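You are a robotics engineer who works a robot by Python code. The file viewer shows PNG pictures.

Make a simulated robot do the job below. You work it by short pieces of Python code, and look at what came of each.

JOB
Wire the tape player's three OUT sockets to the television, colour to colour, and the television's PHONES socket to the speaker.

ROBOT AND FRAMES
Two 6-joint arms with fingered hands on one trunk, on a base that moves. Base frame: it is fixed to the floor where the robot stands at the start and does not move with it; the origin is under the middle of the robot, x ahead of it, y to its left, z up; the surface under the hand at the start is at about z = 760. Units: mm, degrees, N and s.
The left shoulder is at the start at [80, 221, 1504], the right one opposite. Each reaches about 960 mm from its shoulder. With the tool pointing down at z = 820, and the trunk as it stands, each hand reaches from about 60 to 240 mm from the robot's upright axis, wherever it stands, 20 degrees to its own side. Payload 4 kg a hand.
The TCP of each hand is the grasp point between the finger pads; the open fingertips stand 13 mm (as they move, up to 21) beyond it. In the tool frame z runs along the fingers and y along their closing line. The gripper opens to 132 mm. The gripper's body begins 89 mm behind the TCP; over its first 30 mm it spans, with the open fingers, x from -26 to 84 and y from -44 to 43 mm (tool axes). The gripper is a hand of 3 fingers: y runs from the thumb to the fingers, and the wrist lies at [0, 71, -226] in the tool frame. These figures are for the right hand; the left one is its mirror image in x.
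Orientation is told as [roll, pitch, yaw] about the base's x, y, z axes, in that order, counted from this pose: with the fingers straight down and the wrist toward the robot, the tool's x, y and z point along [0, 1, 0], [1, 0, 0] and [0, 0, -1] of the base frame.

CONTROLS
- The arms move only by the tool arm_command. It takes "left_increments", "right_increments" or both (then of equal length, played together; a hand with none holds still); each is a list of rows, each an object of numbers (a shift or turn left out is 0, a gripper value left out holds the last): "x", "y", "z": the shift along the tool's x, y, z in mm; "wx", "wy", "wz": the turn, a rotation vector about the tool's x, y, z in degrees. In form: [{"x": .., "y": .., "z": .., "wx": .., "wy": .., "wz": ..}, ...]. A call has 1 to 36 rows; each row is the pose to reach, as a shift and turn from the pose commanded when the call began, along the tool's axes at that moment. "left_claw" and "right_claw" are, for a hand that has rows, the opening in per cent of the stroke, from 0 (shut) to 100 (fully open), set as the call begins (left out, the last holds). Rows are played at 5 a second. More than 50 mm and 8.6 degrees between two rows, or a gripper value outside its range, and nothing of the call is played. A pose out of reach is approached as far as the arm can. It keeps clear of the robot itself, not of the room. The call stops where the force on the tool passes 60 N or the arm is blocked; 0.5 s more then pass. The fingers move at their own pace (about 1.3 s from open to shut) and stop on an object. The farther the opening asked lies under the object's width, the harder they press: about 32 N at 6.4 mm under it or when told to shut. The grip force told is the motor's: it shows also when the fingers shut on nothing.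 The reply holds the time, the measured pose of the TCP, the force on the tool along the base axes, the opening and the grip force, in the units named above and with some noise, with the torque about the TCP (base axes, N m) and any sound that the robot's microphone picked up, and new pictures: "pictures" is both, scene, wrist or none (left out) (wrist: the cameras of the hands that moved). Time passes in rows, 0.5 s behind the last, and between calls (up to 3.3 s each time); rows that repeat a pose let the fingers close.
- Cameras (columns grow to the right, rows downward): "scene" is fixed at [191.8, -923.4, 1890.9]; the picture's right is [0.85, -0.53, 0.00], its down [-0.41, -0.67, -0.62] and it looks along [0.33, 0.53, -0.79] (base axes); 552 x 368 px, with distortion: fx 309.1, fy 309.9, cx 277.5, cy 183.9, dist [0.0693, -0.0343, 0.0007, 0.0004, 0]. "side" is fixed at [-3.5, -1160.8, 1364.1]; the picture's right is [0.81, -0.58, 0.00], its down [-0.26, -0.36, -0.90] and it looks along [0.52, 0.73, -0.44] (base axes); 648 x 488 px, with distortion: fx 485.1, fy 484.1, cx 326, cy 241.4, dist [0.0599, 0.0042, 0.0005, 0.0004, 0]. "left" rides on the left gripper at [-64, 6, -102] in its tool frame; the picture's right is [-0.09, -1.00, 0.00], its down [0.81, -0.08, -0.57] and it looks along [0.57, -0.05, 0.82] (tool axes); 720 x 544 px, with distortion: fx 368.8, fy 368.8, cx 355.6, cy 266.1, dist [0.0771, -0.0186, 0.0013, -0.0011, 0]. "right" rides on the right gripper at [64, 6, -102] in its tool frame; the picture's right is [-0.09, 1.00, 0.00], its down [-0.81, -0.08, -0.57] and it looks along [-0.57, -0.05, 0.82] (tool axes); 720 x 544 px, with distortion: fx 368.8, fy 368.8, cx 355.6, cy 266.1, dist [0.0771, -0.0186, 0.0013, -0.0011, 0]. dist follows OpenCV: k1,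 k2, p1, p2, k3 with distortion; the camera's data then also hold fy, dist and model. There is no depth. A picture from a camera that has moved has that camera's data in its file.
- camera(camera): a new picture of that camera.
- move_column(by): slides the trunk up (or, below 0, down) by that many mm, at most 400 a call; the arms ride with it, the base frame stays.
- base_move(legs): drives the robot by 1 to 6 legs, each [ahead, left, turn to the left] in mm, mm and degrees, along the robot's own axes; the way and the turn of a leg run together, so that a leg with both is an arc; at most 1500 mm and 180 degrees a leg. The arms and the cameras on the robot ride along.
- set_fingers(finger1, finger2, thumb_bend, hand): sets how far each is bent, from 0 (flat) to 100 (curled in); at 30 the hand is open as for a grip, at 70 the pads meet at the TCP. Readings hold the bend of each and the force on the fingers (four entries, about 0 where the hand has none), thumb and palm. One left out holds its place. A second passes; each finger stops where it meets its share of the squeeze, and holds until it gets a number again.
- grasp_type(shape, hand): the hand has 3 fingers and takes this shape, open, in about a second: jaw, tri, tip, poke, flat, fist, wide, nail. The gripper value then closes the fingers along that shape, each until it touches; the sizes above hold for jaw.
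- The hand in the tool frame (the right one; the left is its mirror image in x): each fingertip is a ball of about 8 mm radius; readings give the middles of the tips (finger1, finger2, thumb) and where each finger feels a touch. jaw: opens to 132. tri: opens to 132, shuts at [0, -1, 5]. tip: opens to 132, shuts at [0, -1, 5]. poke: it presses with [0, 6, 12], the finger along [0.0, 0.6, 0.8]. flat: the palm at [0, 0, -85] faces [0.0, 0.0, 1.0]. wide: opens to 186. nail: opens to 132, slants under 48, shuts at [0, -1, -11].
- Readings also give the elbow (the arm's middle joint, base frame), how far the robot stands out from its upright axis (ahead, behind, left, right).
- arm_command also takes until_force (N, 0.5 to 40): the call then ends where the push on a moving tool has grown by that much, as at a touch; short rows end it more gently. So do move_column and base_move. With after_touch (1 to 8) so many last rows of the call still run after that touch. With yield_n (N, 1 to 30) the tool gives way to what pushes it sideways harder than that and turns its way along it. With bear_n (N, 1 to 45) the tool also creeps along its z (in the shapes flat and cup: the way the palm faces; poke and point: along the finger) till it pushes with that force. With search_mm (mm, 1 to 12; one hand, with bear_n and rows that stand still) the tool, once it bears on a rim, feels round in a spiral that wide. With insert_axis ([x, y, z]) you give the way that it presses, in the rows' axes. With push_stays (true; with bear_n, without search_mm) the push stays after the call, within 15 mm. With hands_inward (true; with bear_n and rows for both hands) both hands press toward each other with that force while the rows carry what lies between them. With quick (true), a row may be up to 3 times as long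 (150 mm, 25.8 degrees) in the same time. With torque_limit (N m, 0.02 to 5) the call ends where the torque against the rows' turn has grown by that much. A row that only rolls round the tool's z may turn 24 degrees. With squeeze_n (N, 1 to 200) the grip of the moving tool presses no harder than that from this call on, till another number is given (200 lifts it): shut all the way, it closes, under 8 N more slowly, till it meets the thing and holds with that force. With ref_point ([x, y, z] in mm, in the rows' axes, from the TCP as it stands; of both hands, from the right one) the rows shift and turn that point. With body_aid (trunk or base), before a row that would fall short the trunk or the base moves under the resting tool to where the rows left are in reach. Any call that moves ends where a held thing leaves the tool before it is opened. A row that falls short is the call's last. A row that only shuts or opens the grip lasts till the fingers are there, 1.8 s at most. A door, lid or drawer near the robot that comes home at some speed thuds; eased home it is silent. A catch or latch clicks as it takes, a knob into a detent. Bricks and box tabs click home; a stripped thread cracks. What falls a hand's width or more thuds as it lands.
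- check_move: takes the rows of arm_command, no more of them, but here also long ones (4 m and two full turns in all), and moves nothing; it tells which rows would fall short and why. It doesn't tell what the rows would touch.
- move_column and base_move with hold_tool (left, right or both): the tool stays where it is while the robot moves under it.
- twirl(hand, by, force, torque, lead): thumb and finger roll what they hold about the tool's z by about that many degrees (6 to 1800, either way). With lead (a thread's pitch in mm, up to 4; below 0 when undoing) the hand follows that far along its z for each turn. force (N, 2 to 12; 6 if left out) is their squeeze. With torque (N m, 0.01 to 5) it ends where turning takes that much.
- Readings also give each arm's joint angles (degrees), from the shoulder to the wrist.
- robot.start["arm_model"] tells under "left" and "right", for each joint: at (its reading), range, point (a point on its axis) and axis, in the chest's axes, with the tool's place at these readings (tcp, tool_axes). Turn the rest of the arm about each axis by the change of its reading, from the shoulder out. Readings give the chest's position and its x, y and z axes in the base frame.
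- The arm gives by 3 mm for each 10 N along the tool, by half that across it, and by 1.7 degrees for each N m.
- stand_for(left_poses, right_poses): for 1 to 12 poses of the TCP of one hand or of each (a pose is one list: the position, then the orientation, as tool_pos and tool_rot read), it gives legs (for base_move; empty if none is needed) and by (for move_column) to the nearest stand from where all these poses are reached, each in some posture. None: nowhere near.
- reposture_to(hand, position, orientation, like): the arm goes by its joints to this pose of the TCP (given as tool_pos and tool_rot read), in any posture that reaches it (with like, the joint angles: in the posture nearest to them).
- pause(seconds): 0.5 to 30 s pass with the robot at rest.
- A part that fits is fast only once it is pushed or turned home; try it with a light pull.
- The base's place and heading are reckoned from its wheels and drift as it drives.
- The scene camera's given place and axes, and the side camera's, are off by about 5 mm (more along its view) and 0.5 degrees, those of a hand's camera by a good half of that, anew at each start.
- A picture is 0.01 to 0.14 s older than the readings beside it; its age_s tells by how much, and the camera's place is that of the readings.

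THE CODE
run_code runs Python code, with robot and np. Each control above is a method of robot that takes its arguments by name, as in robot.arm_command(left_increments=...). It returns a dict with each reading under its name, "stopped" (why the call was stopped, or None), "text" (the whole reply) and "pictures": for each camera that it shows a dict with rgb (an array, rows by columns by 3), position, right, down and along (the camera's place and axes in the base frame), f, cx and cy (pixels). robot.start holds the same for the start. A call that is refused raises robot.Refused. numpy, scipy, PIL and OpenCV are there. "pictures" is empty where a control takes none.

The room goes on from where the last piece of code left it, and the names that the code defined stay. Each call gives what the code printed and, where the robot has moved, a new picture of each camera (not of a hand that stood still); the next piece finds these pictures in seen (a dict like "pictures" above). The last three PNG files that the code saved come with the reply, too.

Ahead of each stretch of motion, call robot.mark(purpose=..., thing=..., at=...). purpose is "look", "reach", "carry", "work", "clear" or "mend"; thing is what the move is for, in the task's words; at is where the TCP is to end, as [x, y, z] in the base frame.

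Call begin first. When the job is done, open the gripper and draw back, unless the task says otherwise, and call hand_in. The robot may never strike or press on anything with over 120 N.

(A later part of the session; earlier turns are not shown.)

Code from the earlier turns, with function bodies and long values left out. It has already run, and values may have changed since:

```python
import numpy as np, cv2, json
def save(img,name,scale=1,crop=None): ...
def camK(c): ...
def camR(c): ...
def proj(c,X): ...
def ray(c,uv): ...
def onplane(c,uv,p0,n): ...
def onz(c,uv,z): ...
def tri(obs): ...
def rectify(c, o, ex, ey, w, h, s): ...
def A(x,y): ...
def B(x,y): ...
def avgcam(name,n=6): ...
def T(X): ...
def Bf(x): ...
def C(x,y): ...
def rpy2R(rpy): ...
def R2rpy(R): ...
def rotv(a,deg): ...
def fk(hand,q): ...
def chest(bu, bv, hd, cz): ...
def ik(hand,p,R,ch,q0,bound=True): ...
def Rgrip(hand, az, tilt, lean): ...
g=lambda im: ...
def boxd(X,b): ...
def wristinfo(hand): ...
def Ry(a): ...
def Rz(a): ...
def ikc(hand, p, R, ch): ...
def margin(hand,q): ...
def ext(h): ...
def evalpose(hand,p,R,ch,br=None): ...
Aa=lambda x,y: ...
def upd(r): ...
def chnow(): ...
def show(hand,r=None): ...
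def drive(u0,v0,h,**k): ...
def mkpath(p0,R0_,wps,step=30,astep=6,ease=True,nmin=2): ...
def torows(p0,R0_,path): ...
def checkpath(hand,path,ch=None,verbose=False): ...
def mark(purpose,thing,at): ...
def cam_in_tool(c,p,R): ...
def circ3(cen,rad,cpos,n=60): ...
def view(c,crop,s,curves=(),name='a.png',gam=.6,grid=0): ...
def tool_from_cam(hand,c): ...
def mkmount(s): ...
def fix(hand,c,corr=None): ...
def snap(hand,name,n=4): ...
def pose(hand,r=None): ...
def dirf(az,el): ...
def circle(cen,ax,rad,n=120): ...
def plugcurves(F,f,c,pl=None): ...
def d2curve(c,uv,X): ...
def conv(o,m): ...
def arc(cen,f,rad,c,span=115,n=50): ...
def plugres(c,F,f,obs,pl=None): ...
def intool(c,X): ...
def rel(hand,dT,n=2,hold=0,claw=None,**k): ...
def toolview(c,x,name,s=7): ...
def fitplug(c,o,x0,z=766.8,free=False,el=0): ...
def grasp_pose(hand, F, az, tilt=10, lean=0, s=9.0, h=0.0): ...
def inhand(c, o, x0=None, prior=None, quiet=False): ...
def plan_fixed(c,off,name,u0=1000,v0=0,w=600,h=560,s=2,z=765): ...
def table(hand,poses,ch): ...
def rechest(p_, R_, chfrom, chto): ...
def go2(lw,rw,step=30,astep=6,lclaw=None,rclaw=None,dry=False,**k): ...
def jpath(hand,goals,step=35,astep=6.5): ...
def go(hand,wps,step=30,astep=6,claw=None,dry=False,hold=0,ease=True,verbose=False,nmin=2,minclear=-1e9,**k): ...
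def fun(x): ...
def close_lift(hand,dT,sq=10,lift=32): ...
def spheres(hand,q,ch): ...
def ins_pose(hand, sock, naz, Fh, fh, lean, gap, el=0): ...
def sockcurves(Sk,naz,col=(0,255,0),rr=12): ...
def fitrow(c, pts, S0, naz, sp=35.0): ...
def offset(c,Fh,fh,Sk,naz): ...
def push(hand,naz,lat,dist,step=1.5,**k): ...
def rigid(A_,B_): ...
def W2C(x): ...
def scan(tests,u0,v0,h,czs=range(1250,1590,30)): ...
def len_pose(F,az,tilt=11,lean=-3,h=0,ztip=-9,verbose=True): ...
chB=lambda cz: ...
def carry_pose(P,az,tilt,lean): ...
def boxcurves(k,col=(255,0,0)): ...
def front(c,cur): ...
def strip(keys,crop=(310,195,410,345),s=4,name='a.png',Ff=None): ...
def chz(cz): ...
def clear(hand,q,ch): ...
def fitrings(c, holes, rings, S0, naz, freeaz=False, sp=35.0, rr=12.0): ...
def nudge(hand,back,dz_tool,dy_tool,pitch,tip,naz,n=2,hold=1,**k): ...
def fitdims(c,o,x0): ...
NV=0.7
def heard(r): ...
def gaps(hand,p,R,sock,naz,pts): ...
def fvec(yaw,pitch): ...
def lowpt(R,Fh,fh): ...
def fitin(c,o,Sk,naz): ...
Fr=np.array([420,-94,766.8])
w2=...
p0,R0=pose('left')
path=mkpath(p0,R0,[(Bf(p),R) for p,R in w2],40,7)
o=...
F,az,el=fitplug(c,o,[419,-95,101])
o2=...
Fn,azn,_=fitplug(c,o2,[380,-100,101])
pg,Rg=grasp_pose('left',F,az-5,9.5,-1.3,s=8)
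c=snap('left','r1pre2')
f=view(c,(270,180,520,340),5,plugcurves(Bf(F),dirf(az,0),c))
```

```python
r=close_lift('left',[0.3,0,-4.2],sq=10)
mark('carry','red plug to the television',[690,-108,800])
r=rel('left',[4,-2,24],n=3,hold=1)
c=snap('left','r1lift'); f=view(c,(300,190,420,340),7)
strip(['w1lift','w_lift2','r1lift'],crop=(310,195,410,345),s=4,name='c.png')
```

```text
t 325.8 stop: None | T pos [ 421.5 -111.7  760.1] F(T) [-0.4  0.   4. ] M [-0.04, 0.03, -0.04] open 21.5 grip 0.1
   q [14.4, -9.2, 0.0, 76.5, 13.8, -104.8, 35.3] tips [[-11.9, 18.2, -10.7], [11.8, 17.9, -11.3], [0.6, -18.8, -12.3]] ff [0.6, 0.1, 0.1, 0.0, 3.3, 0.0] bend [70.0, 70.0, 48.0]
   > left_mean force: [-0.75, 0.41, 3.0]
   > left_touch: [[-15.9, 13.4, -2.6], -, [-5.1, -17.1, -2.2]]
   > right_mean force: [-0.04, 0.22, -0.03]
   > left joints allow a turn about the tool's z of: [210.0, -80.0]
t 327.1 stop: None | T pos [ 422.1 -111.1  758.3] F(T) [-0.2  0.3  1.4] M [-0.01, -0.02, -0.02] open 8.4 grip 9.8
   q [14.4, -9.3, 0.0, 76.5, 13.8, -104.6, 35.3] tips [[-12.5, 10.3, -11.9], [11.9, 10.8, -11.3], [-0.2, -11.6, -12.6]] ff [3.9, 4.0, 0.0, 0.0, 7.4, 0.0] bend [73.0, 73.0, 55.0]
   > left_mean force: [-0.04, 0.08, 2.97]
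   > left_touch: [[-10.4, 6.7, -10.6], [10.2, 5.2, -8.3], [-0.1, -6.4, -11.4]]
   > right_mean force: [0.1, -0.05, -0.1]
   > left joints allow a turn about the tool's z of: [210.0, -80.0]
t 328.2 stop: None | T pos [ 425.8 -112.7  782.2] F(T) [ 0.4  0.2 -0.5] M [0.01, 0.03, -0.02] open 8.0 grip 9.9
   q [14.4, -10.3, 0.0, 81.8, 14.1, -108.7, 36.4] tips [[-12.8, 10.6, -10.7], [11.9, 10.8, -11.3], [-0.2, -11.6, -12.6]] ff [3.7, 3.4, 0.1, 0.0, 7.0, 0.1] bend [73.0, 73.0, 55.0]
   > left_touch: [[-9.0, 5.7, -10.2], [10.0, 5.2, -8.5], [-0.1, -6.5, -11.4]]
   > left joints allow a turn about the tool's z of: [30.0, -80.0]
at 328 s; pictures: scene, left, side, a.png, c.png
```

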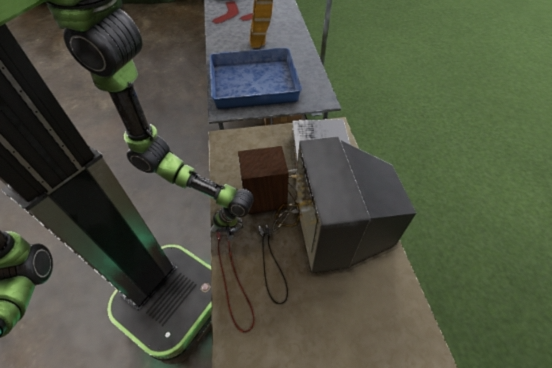

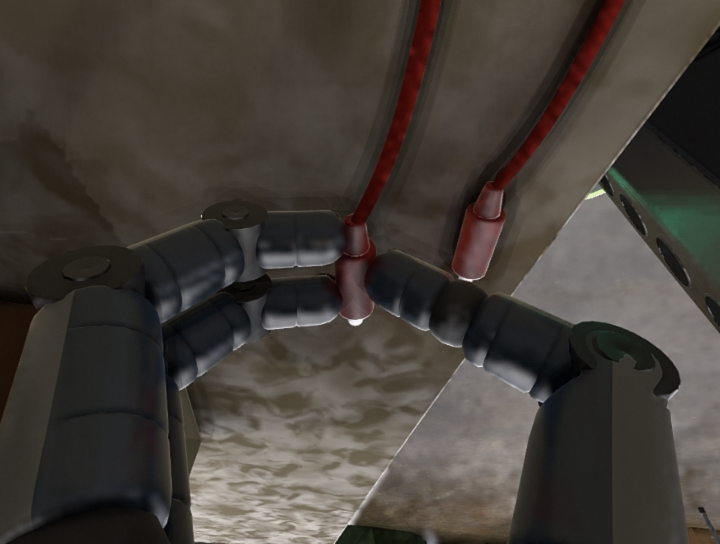

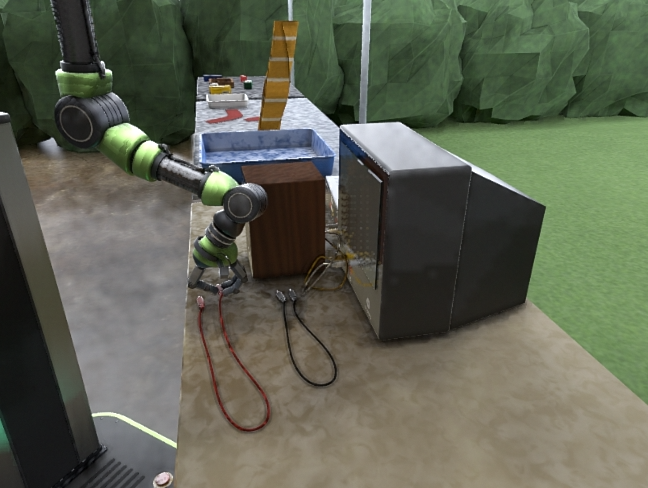

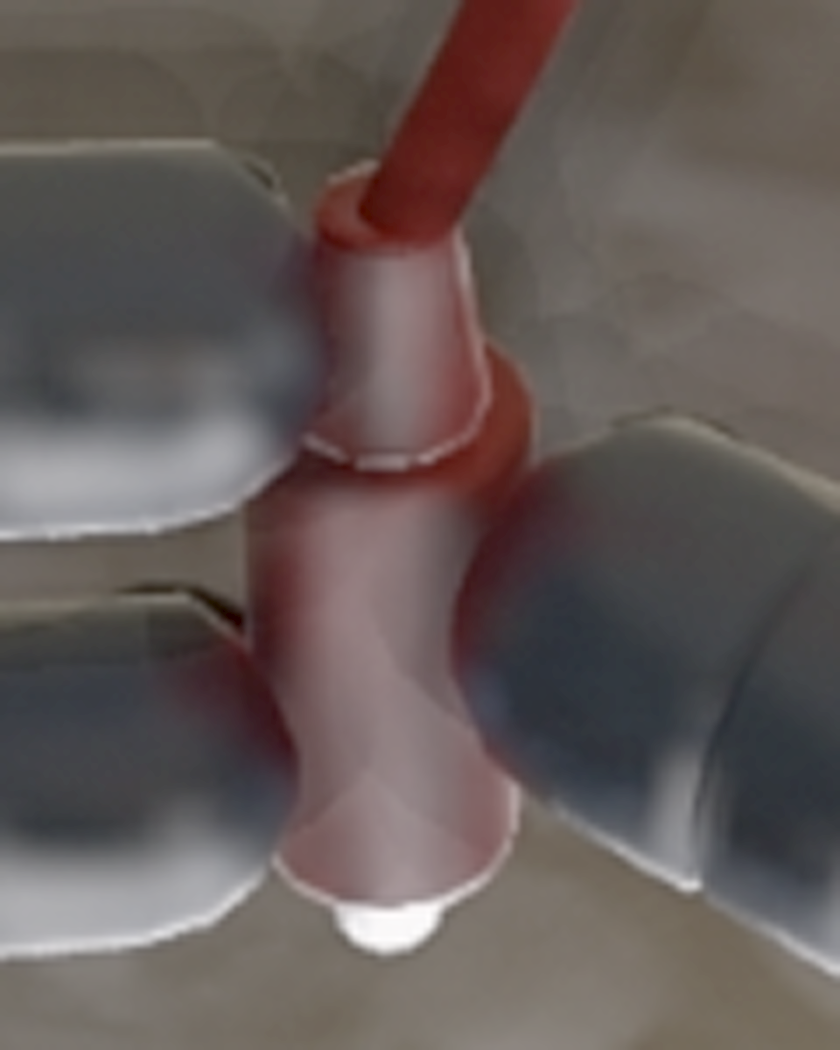

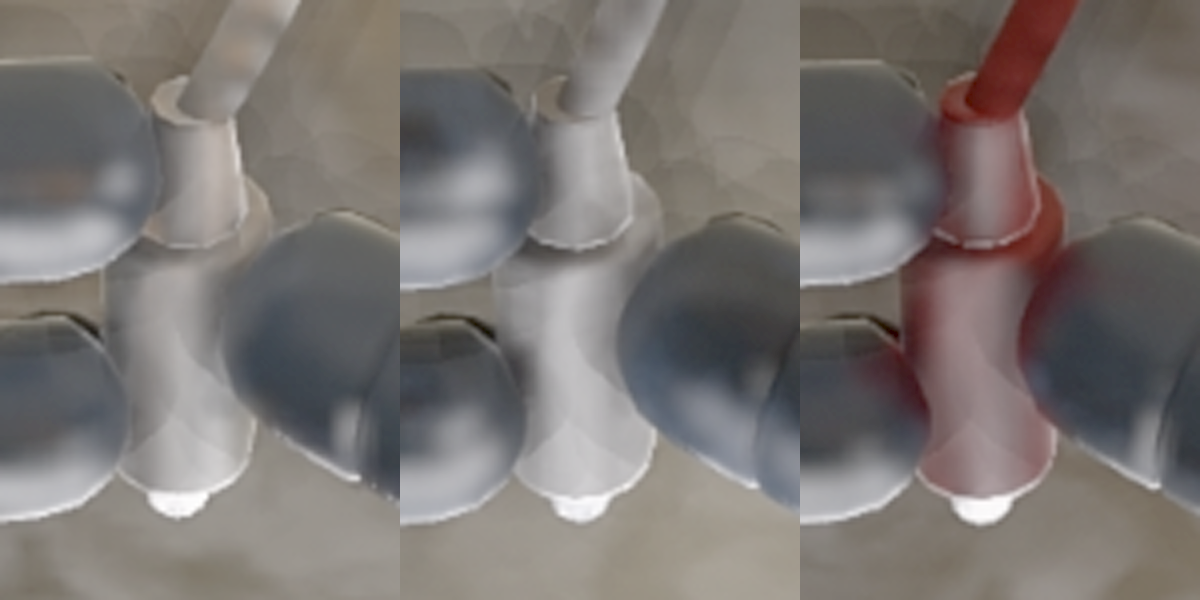

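```python
o={'S':[f(246,530),f(248,600),f(537,410),f(537,445),f(521,800)],'F':[f(290,880),f(335,906),f(450,900),f(498,860)],'T':[f(388,954),f(345,932),f(432,932)],'B':[f(497,348),f(527,385)],'E':[f(355,250),f(400,251),f(316,215)]}
Fh,fh=inhand(c,o,prior=(-7,1,9.5,2))
Sr=np.array([727,-108,803.6])
pi_,Ri=ins_pose('left',Sr,NV,Fh,fh,24,40); print(pi_)
pe=pi_+[0,0,68]
wps=[(np.array([455,-130,825]),Rgrip('left',84,7,-12)),(np.array([530,-152,868]),Rgrip('left',52,4,-10)),(np.array([610,-140,875]),Rgrip('left',14,5,6)),(pe,Ri)]
go('left',wps,step=30,astep=6.5,dry=True,verbose=True)
```

```text
in hand F [21.  -1.8 -3.4] yaw -5.2 pitch 7.3 zc -6.1 sd [0.4 0.1 0.4 0.2 0.4] maxres 1.04 tip [30.8 -2.7 -2.1]
[ 666.5 -106.2  798.1]
0 [ 430.8 -118.1  791.5] [  12.8  -10.7    0.    84.    13.3 -108.7   35.8] 584 (40.7, 'table', 'dip')
1 [ 441.3 -123.7  808.7] [  11.   -12.5    0.    89.4   10.7 -108.9   33.1] 563 (59.1, 'table', 'thumbdip')
2 [ 452.8 -129.1  822.9] [   9.5  -14.     0.    93.6    7.8 -108.1   29.9] 546 (70.7, 'table', 'thumbdip')
3 [ 465.7 -134.4  834.2] [   9.5  -13.     0.    94.8    5.2 -110.5   23.8] 542 (81.8, 'table', 'thumbdip')
4 [ 480.1 -140.2  844.9] [   9.9  -11.2    0.    95.     2.4 -113.3   16.9] 541 (92.9, 'table', 'thumbdip')
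5 [ 495.3 -145.5  854.4] [  10.3   -9.2    0.    94.8   -0.6 -115.4    9.6] 542 (90.1, 'spk', 'body')
6 [ 510.5 -149.7  862. ] [  10.9   -7.2    0.    94.2   -3.9 -116.8    1.9] 544 (84.8, 'spk', 'body')
7 [ 524.7 -151.8  866.9] [  11.7   -5.4    0.    93.3   -7.2 -117.3   -6.1] 548 (79.7, 'spk', 'thumbknuckle')
8 [ 537.5 -151.9  869.1] [  11.9   -3.2    0.    91.2  -11.2 -117.9  -13.2] 556 (71.4, 'spk', 'thumbknuckle')
9 [ 549.7 -151.6  870.8] [  11.5   -0.7    0.    88.5  -15.7 -118.5  -19.5] 567 (67.3, 'spk', 'thumbknuckle')
10 [ 561.8 -151.   872.3] [  11.1    1.6    0.    85.7  -20.2 -118.5  -25.9] 578 (64.0, 'spk', 'thumbknuckle')
11 [ 573.8 -149.7  873.4] [  10.7    3.8    0.    82.9  -24.7 -117.8  -32.1] 588 (60.8, 'spk', 'thumbknuckle')
12 [ 585.8 -147.7  874.3] [  10.5    5.8    0.    80.1  -29.2 -116.6  -38.2] 598 (57.4, 'spk', 'thumbknuckle')
13 [ 598.  -144.4  874.8] [  10.3    7.6    0.    77.4  -33.4 -114.8  -44.1] 607 (53.5, 'spk', 'thumbknuckle')
14 [ 610.5 -139.8  875. ] [  10.3    9.2    0.    74.7  -37.6 -112.5  -49.8] 616 (49.1, 'spk', 'thumbknuckle')
15 [ 623.5 -133.6  874.3] [   9.7   11.3    0.    70.6  -42.7 -110.6  -52.8] 629 (46.1, 'spk', 'thumbknuckle')
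16 [ 637.  -126.1  872.4] [   9.2   13.3    0.    66.   -47.7 -108.1  -55.4] 643 (42.3, 'spk', 'thumbknuckle')
17 [ 651.  -117.3  869.7] [   9.    15.2    0.    61.1  -52.6 -105.1  -57.4] 656 (37.7, 'spk', 'thumbknuckle')
18 [ 661.6 -109.9  867.3] [   9.1   16.6    0.    57.3  -56.2 -102.6  -58.5] 666 (33.9, 'spk', 'thumbknuckle')
19 [ 666.5 -106.2  866.1] [   9.1   17.2    0.    55.4  -58.  -101.4  -58.9] 670 (32.0, 'spk', 'thumbknuckle')
path n 20 margin -3.5 Dmax 670 clear (32.0, 'spk', 'thumbknuckle') maxdq 8.0 end q [   9.1   17.2    0.    55.4  -58.  -101.4  -58.9]
at 328 s; pictures: none, as the robot has not moved
```

```python
Fh,fh=inhand(c,o,prior=(-7.2,.6,9,2))
pi_,Ri=ins_pose('left',Sr,NV,Fh,fh,24,40); pe=pi_+[0,0,68]
wps=[(np.array([455,-130,822]),Rgrip('left',85,7,-14)),(np.array([528,-155,862]),Rgrip('left',54,7,-19)),(np.array([608,-146,870]),Rgrip('left',16,8,-2)),(pe,Ri)]
w=go('left',wps,step=30,astep=6.5,dry=True)
if w[0]>1.5:
    r=go('left',wps,step=30,astep=6.5,hold=1,minclear=15); print(heard(r))
    c=snap('left','r2'); f=view(c,(0,0,720,544),2,plugcurves(c['tool'][0]+c['tool'][1]@Fh,c['tool'][1]@fh,c)+front(c,sockcurves(Sr,NV)))
```

```text
in hand F [20.7 -1.7 -3.7] yaw -5.2 pitch 7.6 zc -6.4 sd [0.3 0.1 0.4 0.2 0.4] maxres 1.15 tip [30.5 -2.6 -2.4]
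path n 21 margin 4.0 Dmax 670 clear (31.8, 'spk', 'thumbknuckle') maxdq 7.4 end q [   9.1   17.1    0.    55.5  -58.1 -101.2  -58.8]
path n 21 margin 4.0 Dmax 670 clear (31.8, 'spk', 'thumbknuckle') maxdq 7.4 end q [   9.1   17.1    0.    55.5  -58.1 -101.2  -58.8]
t 332.9 stop: None | T pos [ 667.3 -104.4  865.5] F(T) [-0.4  0.3  0.6] M [0.01, -0.01, 0.02] open 7.1 grip 10.2
   q [9.4, 15.7, 0.0, 58.1, -58.0, -101.4, -59.8] tips [[-12.8, 10.6, -10.7], [11.9, 10.8, -11.3], [-0.2, -11.6, -12.6]] ff [4.6, 3.3, 0.0, 0.0, 7.3, 0.1] bend [73.0, 73.0, 55.0]
   > left_touch: [[-8.8, 4.9, -7.9], [8.8, 4.8, -6.0], [0.1, -6.0, -10.3]]
   > left joints allow a turn about the tool's z of: [100.0, -40.0]
[]
at 333 s; pictures: scene, left, side, a.png
```

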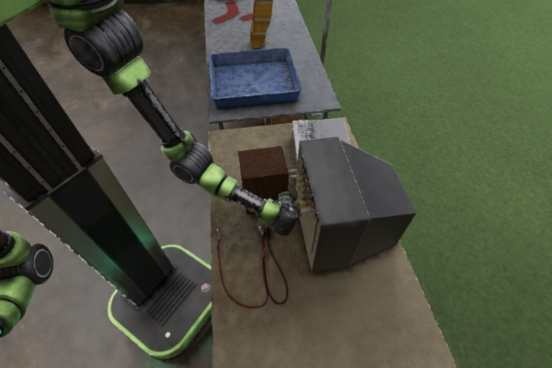

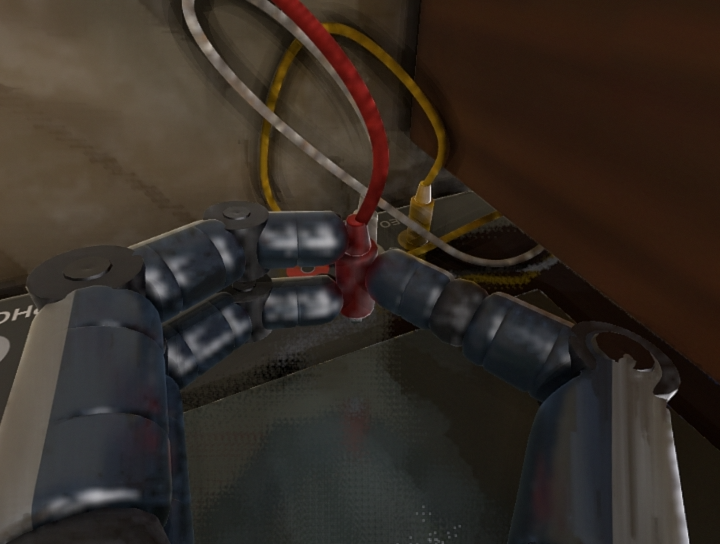

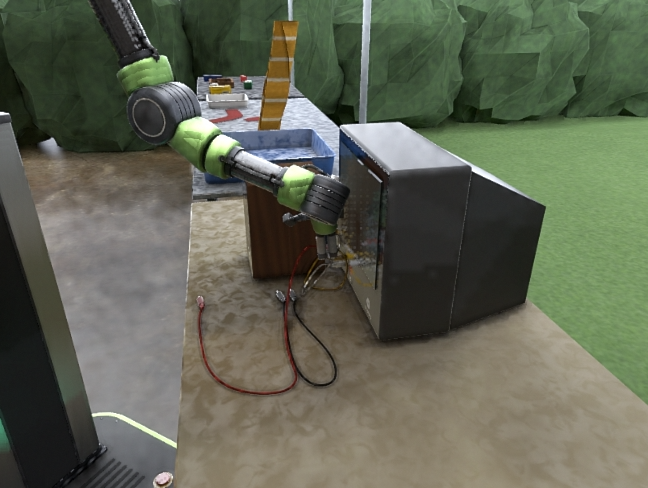

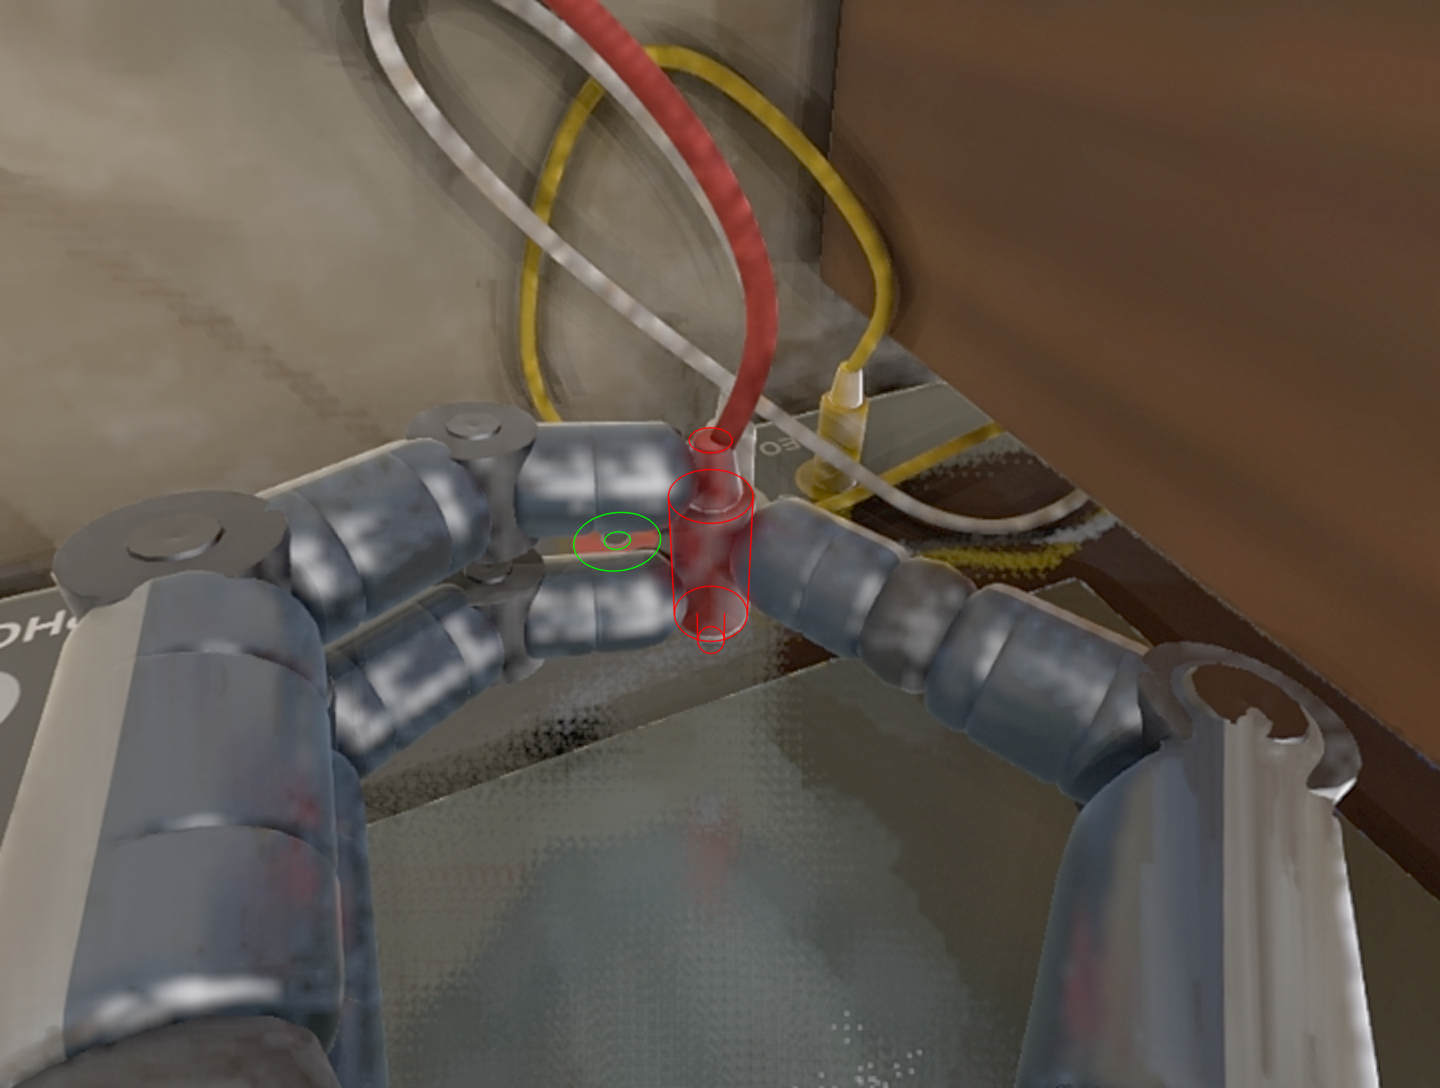

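```python
r=upd(robot.move_column(by=-67)); show('left'); print(r['chest position'])
c=snap('left','r3'); f=view(c,(200,130,520,420),4,plugcurves(c['tool'][0]+c['tool'][1]@Fh,c['tool'][1]@fh,c)+front(c,sockcurves(Sr,NV)))
strip(['r1lift','r2','r3'],crop=(310,195,410,345),s=4,name='c.png')
```

```text
t 334.4 stop: None | T pos [ 668.3 -105.3  798.3] F(T) [ 0.2 -1.  -0.6] M [-0.03, -0.0, 0.03] open 7.0 grip 9.7
   q [9.4, 15.8, 0.0, 57.9, -58.0, -101.2, -59.6] tips [[-12.8, 10.6, -10.7], [11.9, 10.8, -11.3], [0.1, -11.9, -11.9]] ff [4.7, 3.4, 0.1, 0.0, 7.5, 0.0] bend [73.0, 73.0, 55.0]
   > left_touch: [[-7.7, 4.4, -7.8], [9.4, 4.5, -5.8], [-0.6, -6.4, -9.7]]
[-17.2, -138.9, 1460.0]
at 334 s; pictures: scene, right, left, side, a.png, c.png
```

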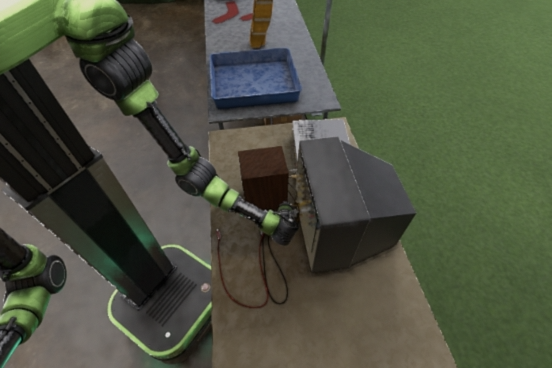

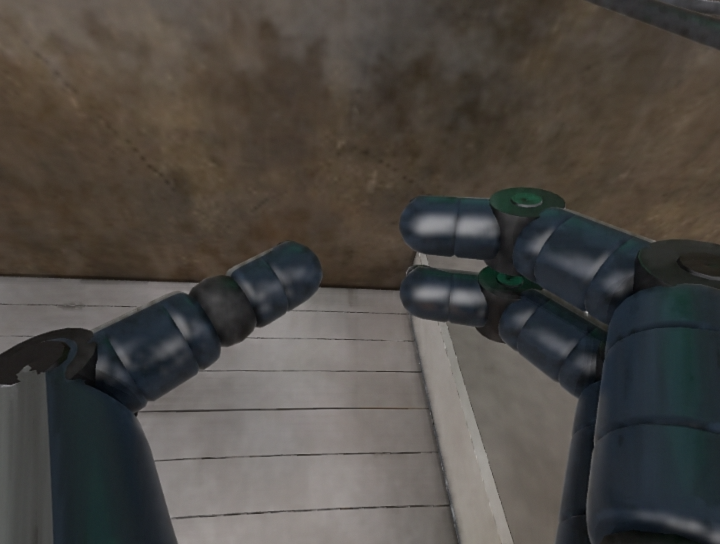

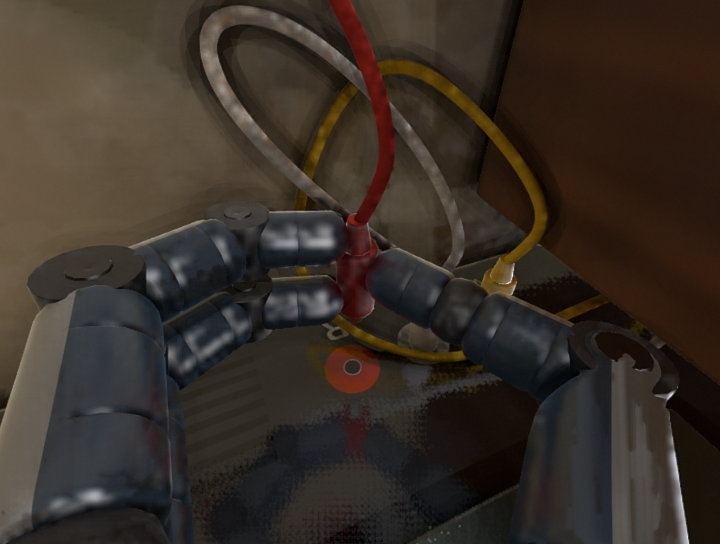

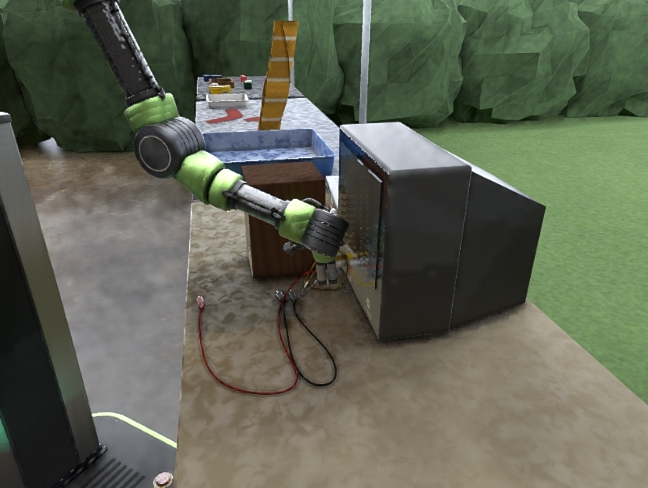

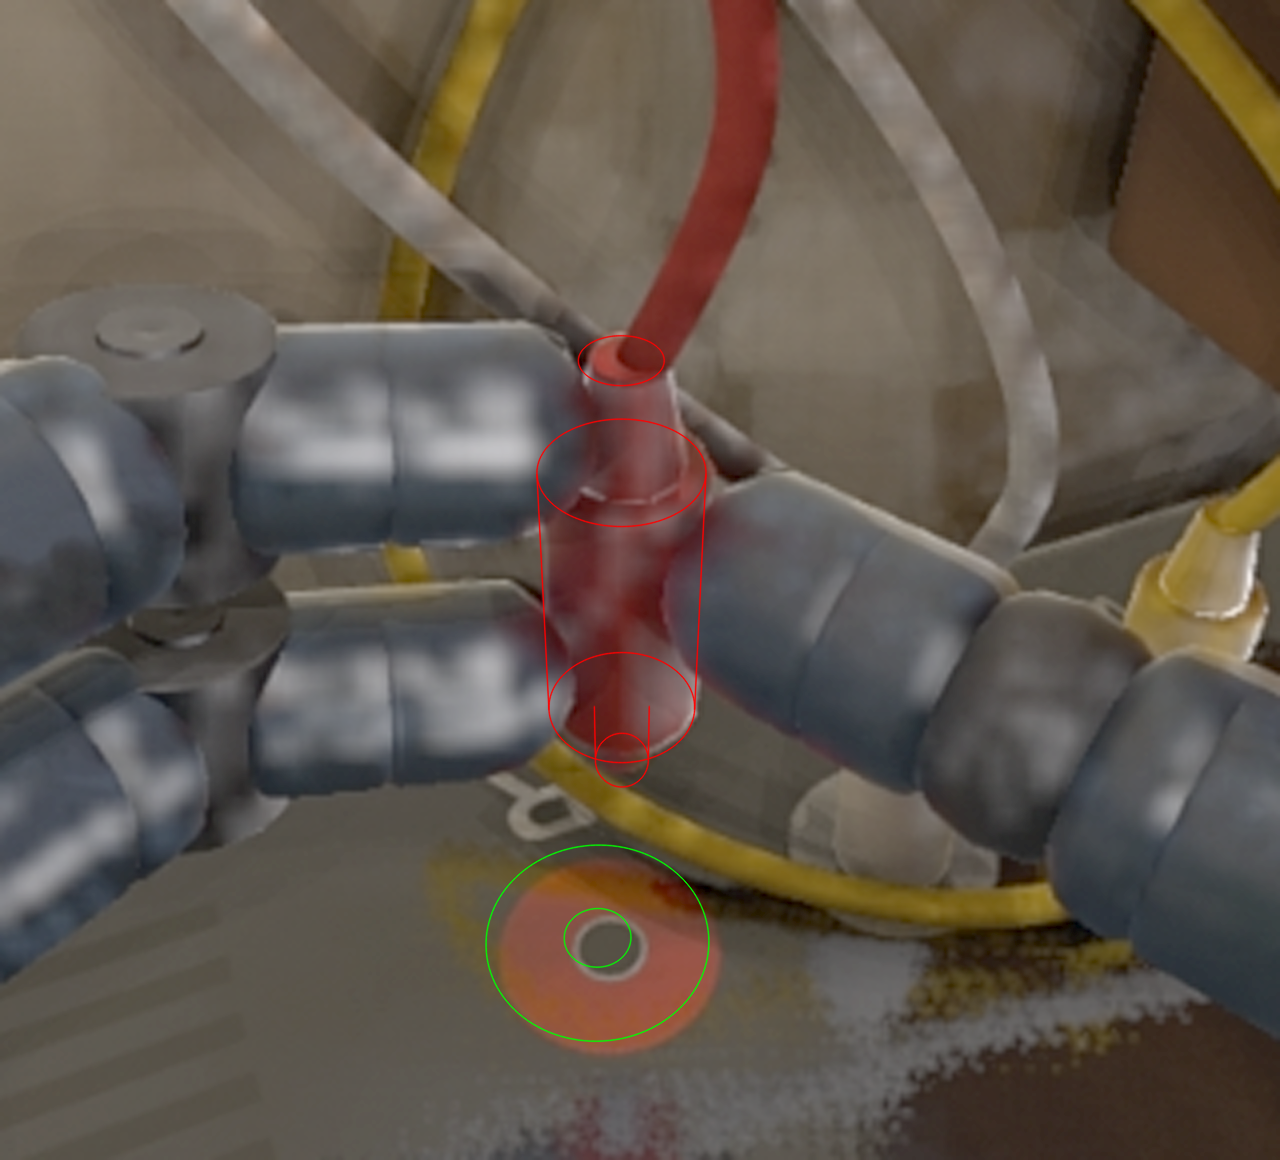

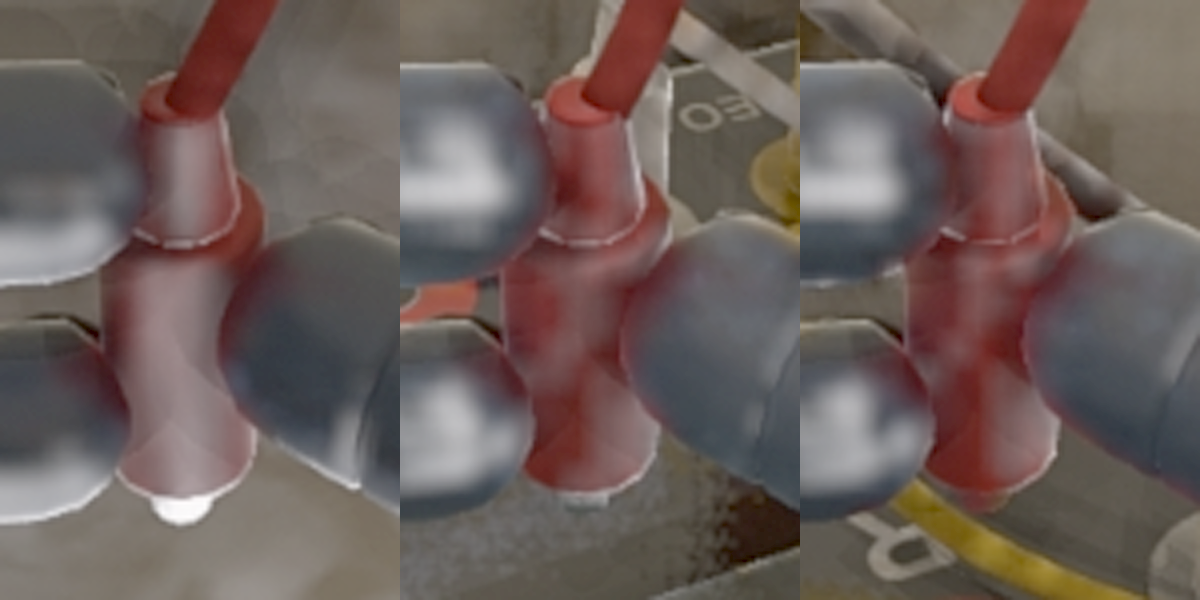

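```python
holes={0:f(610,948)}
rings={0:[f(499,960),f(530,892),f(605,858),f(690,888),f(720,960),f(690,1026),f(610,1054),f(530,1027)],1:[f(790,830),f(805,795),f(999,865)]}
Sk=fitrings(c,holes,rings,Sr,NV); Sk0=fitrings(c,holes,{0:rings[0]},Sr,NV)
f=view(c,(300,190,420,340),7)
```

```text
socket [ 728.6 -106.9  804.8] res [0.1, 0.7, -0.1, 0.5, -0.0, 0.1, 0.3, -0.2, 0.3, -0.4, 0.4, -0.0, 0.0]
socket [ 728.9 -106.9  804.6] res [0.1, 0.7, -0.1, 0.5, -0.1, 0.0, 0.2, -0.4, 0.2, -0.4]
at 334 s; pictures: a.png
```

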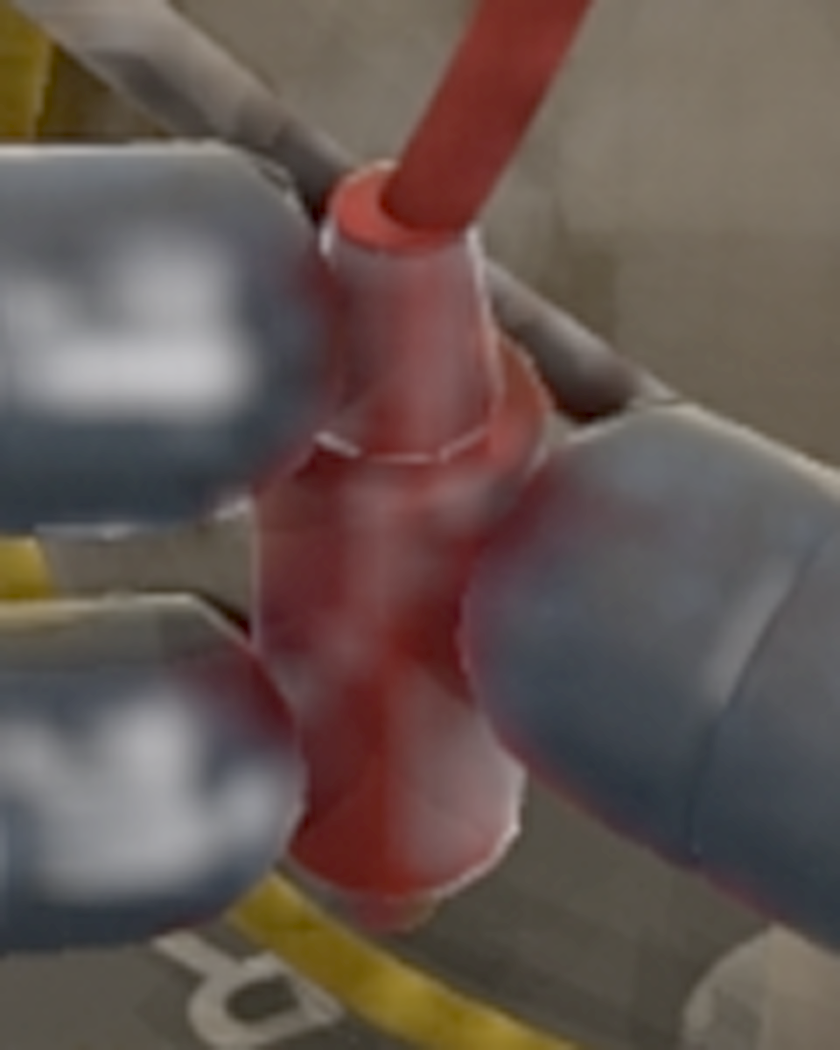

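```python
o={'S':[f(253,530),f(255,600),f(549,410),f(547,445),f(524,800)],'F':[f(300,868),f(345,894),f(450,888),f(500,852)],'T':[f(395,932),f(355,915),f(436,912)],'B':[f(510,342),f(538,380)],'E':[f(365,249),f(415,251),f(328,215)]}
Fh,fh=inhand(c,o,prior=(-6,.6,9,2))
Sr=np.array([728,-107,804.3])
pi_,Ri=ins_pose('left',Sr,NV,Fh,fh,24,14.5); print(pi_)
r=go('left',[(pi_,Ri)],step=9,astep=4,hold=1); print(heard(r))
c=snap('left','r4'); f=view(c,(270,190,490,400),5,plugcurves(c['tool'][0]+c['tool'][1]@Fh,c['tool'][1]@fh,c)+front(c,sockcurves(Sr,NV)))
```

```text
in hand F [20.3 -2.  -2.8] yaw -4.9 pitch 9.2 zc -6.1 sd [0.3 0.1 0.4 0.2 0.3] maxres 0.94 tip [30.1 -2.9 -1.2]
[ 693.8 -105.3  798.7]
path n 5 margin 14.1 Dmax 682 clear (14.1, 'tv', 'dip') maxdq 1.9 end q [ 10.6  20.7   0.   50.  -59.1 -98.2 -56.6]
t 335.9 stop: None | T pos [ 693.2 -106.1  796.4] F(T) [-0.1  0.2 -0.1] M [0.02, 0.02, 0.02] open 7.0 grip 9.5
   q [10.6, 20.2, 0.0, 50.6, -59.0, -98.2, -56.8] tips [[-12.8, 10.6, -10.7], [11.9, 10.8, -11.3], [0.1, -11.9, -11.9]] ff [4.6, 3.4, 0.0, 0.0, 7.4, 0.0] bend [73.0, 73.0, 55.0]
   > left_touch: [[-7.9, 5.3, -6.9], [9.6, 5.4, -6.1], [0.1, -6.0, -10.7]]
   > left joints allow a turn about the tool's z of: [100.0, -240.0]
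[]
at 336 s; pictures: scene, left, side, a.png
```

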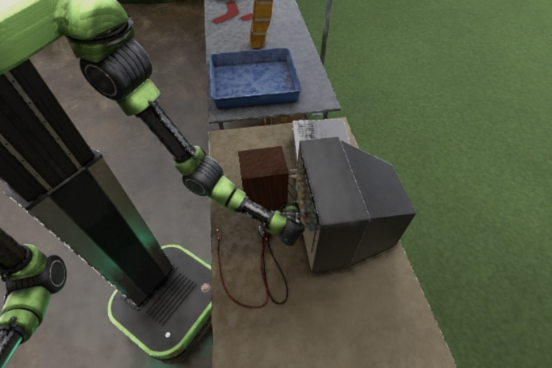

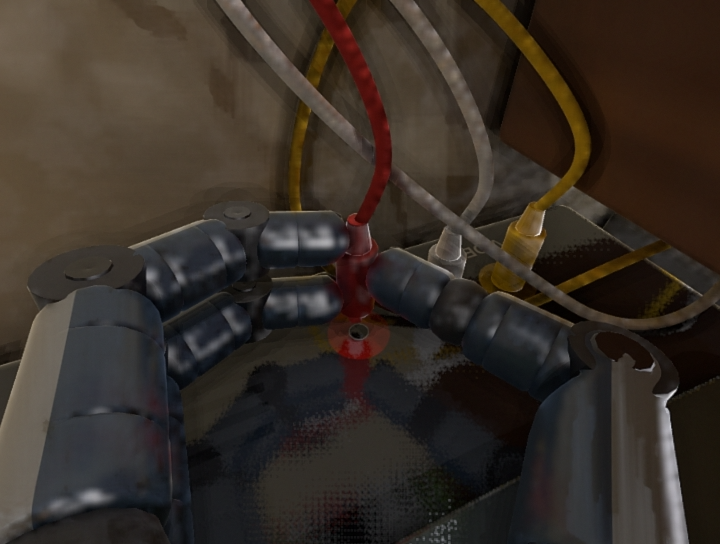

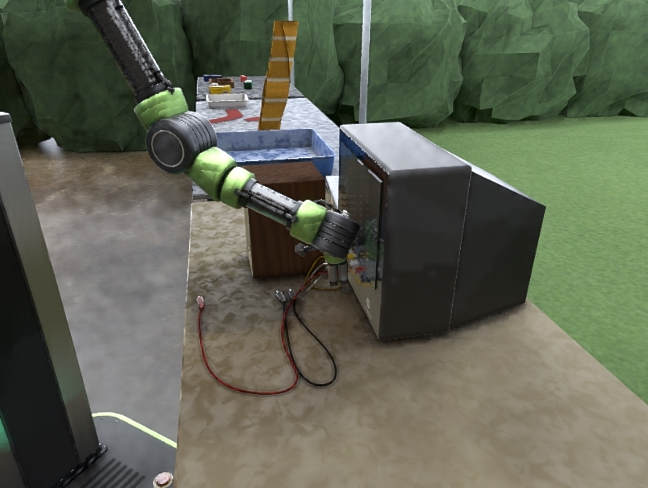

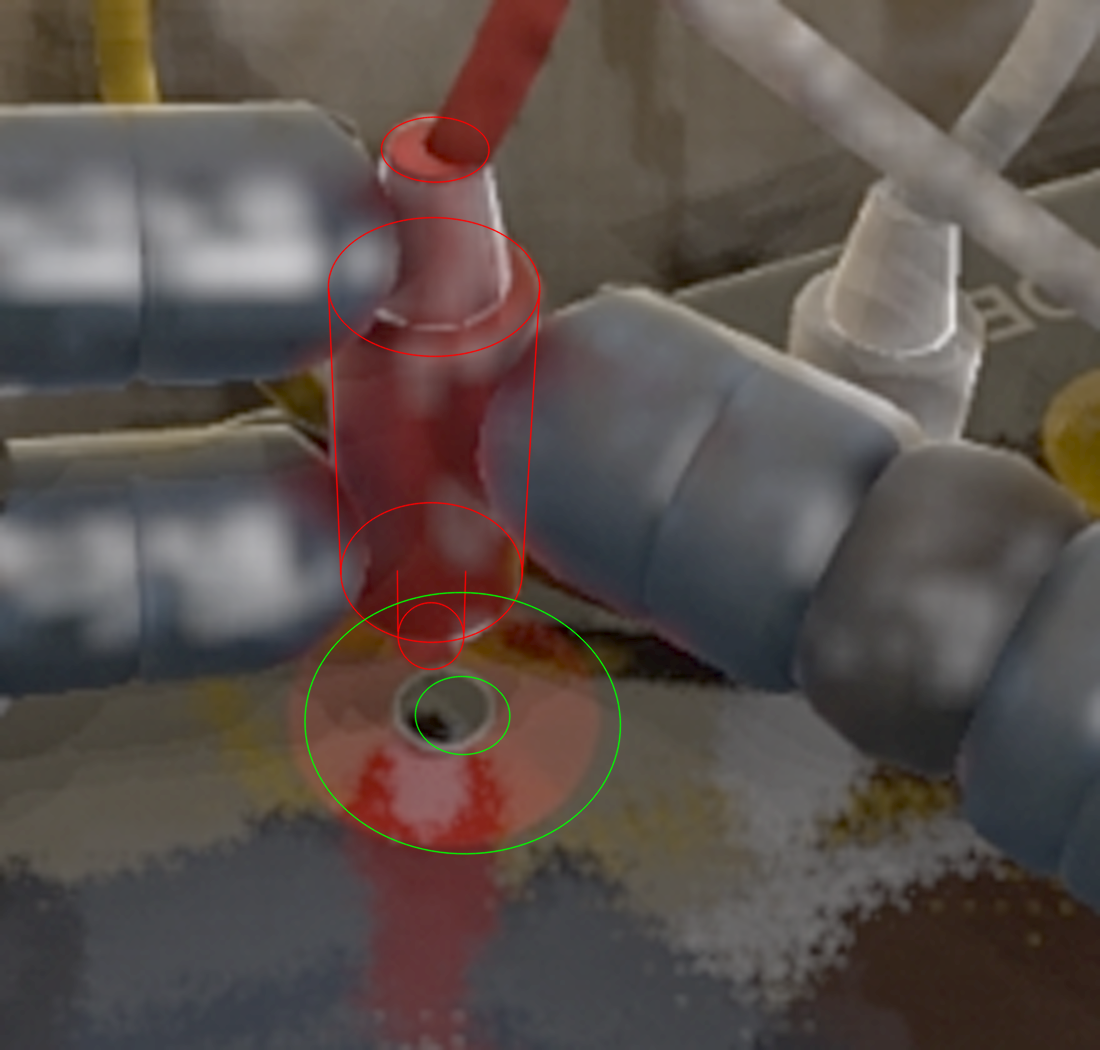

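```python
holes={0:f(445,712)}
rings={0:[f(288,715),f(310,650),f(315,790),f(380,838),f(450,848),f(520,830),f(575,785),f(602,715),f(590,660)]}
Sk=fitrings(c,holes,rings,Sr,NV)
d=offset(c,Fh,fh,Sk,NV)
# mirrored plug in the glossy panel as a check of the panel's distance
n=dirf(NV,0); Fw=c['tool'][0]+c['tool'][1]@Fh; fw=c['tool'][1]@fh
Fm=Fw-2*n*((Fw-Bf(Sk))@n); fm=fw-2*n*(fw@n)
view(c,(270,190,490,460),4,plugcurves(Fw,fw,c)+sockcurves(Sk,NV)+[(x,(255,255,0)) for x,_ in plugcurves(Fm,fm,c)])
```

```text
socket [ 728.  -108.   803.4] res [-0.1, -0.6, 0.1, 0.0, 0.0, -0.5, -0.1, 0.4, 0.8, -0.0, -0.8]
tip rel socket: along -4.5 left -0.4 up -1.9 | axis yaw -0.1 pitch -0.2
at 336 s; pictures: a.png
```

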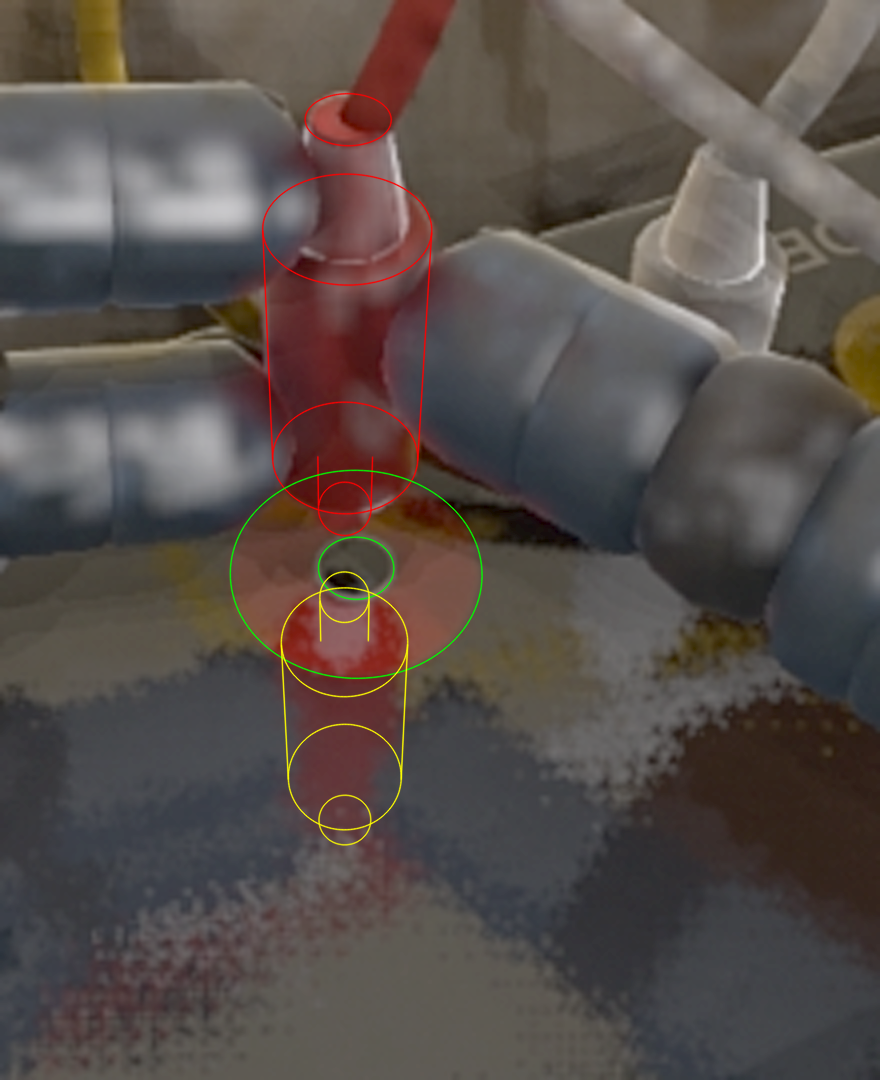

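```python
Sr=Sk
mark('work','red plug into the television',T(c['tool'][0])+np.array([14.5,0,2]))
r=push('left',NV,(-d[1],-d[2]),15,step=1.4,until_force=4.5)
print(heard(r))
c=snap('left','r5'); f=view(c,(290,190,430,380),6,plugcurves(c['tool'][0]+c['tool'][1]@Fh,c['tool'][1]@fh,c)+sockcurves(Sk,NV)); offset(c,Fh,fh,Sk,NV)
```

```text
t 338.5 stop: stopped in row 10 (left hand): the force on the tool changed by as much as was asked; the commanded pose now lies on the row's line, as far along as the tool got | T pos [ 701.6 -105.5  797.5] F(T) [ 0.8 -0.6  1.5] M [-0.01, -0.03, 0.0] open 7.0 grip 9.9
   q [11.1, 21.3, 0.0, 49.3, -59.2, -97.6, -56.9] tips [[-12.8, 10.6, -10.7], [11.9, 10.8, -11.3], [0.7, -11.7, -12.4]] ff [5.1, 3.7, 0.1, 0.1, 7.2, 0.0] bend [73.0, 73.0, 55.0]
   > left_touch: [[-8.0, 5.7, -8.2], [9.1, 5.0, -6.8], [-0.1, -6.0, -10.1]]
   > left joints allow a turn about the tool's z of: [100.0, -240.0]
   > stopped in row 10 (left hand): the force on the tool changed by as much as was asked; the commanded pose now lies on the row's line, as far along as the tool got
[]
tip rel socket: along 2.9 left 1.8 up 0.9 | axis yaw -0.1 pitch -0.1
at 338 s; pictures: scene, left, side, a.png
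```

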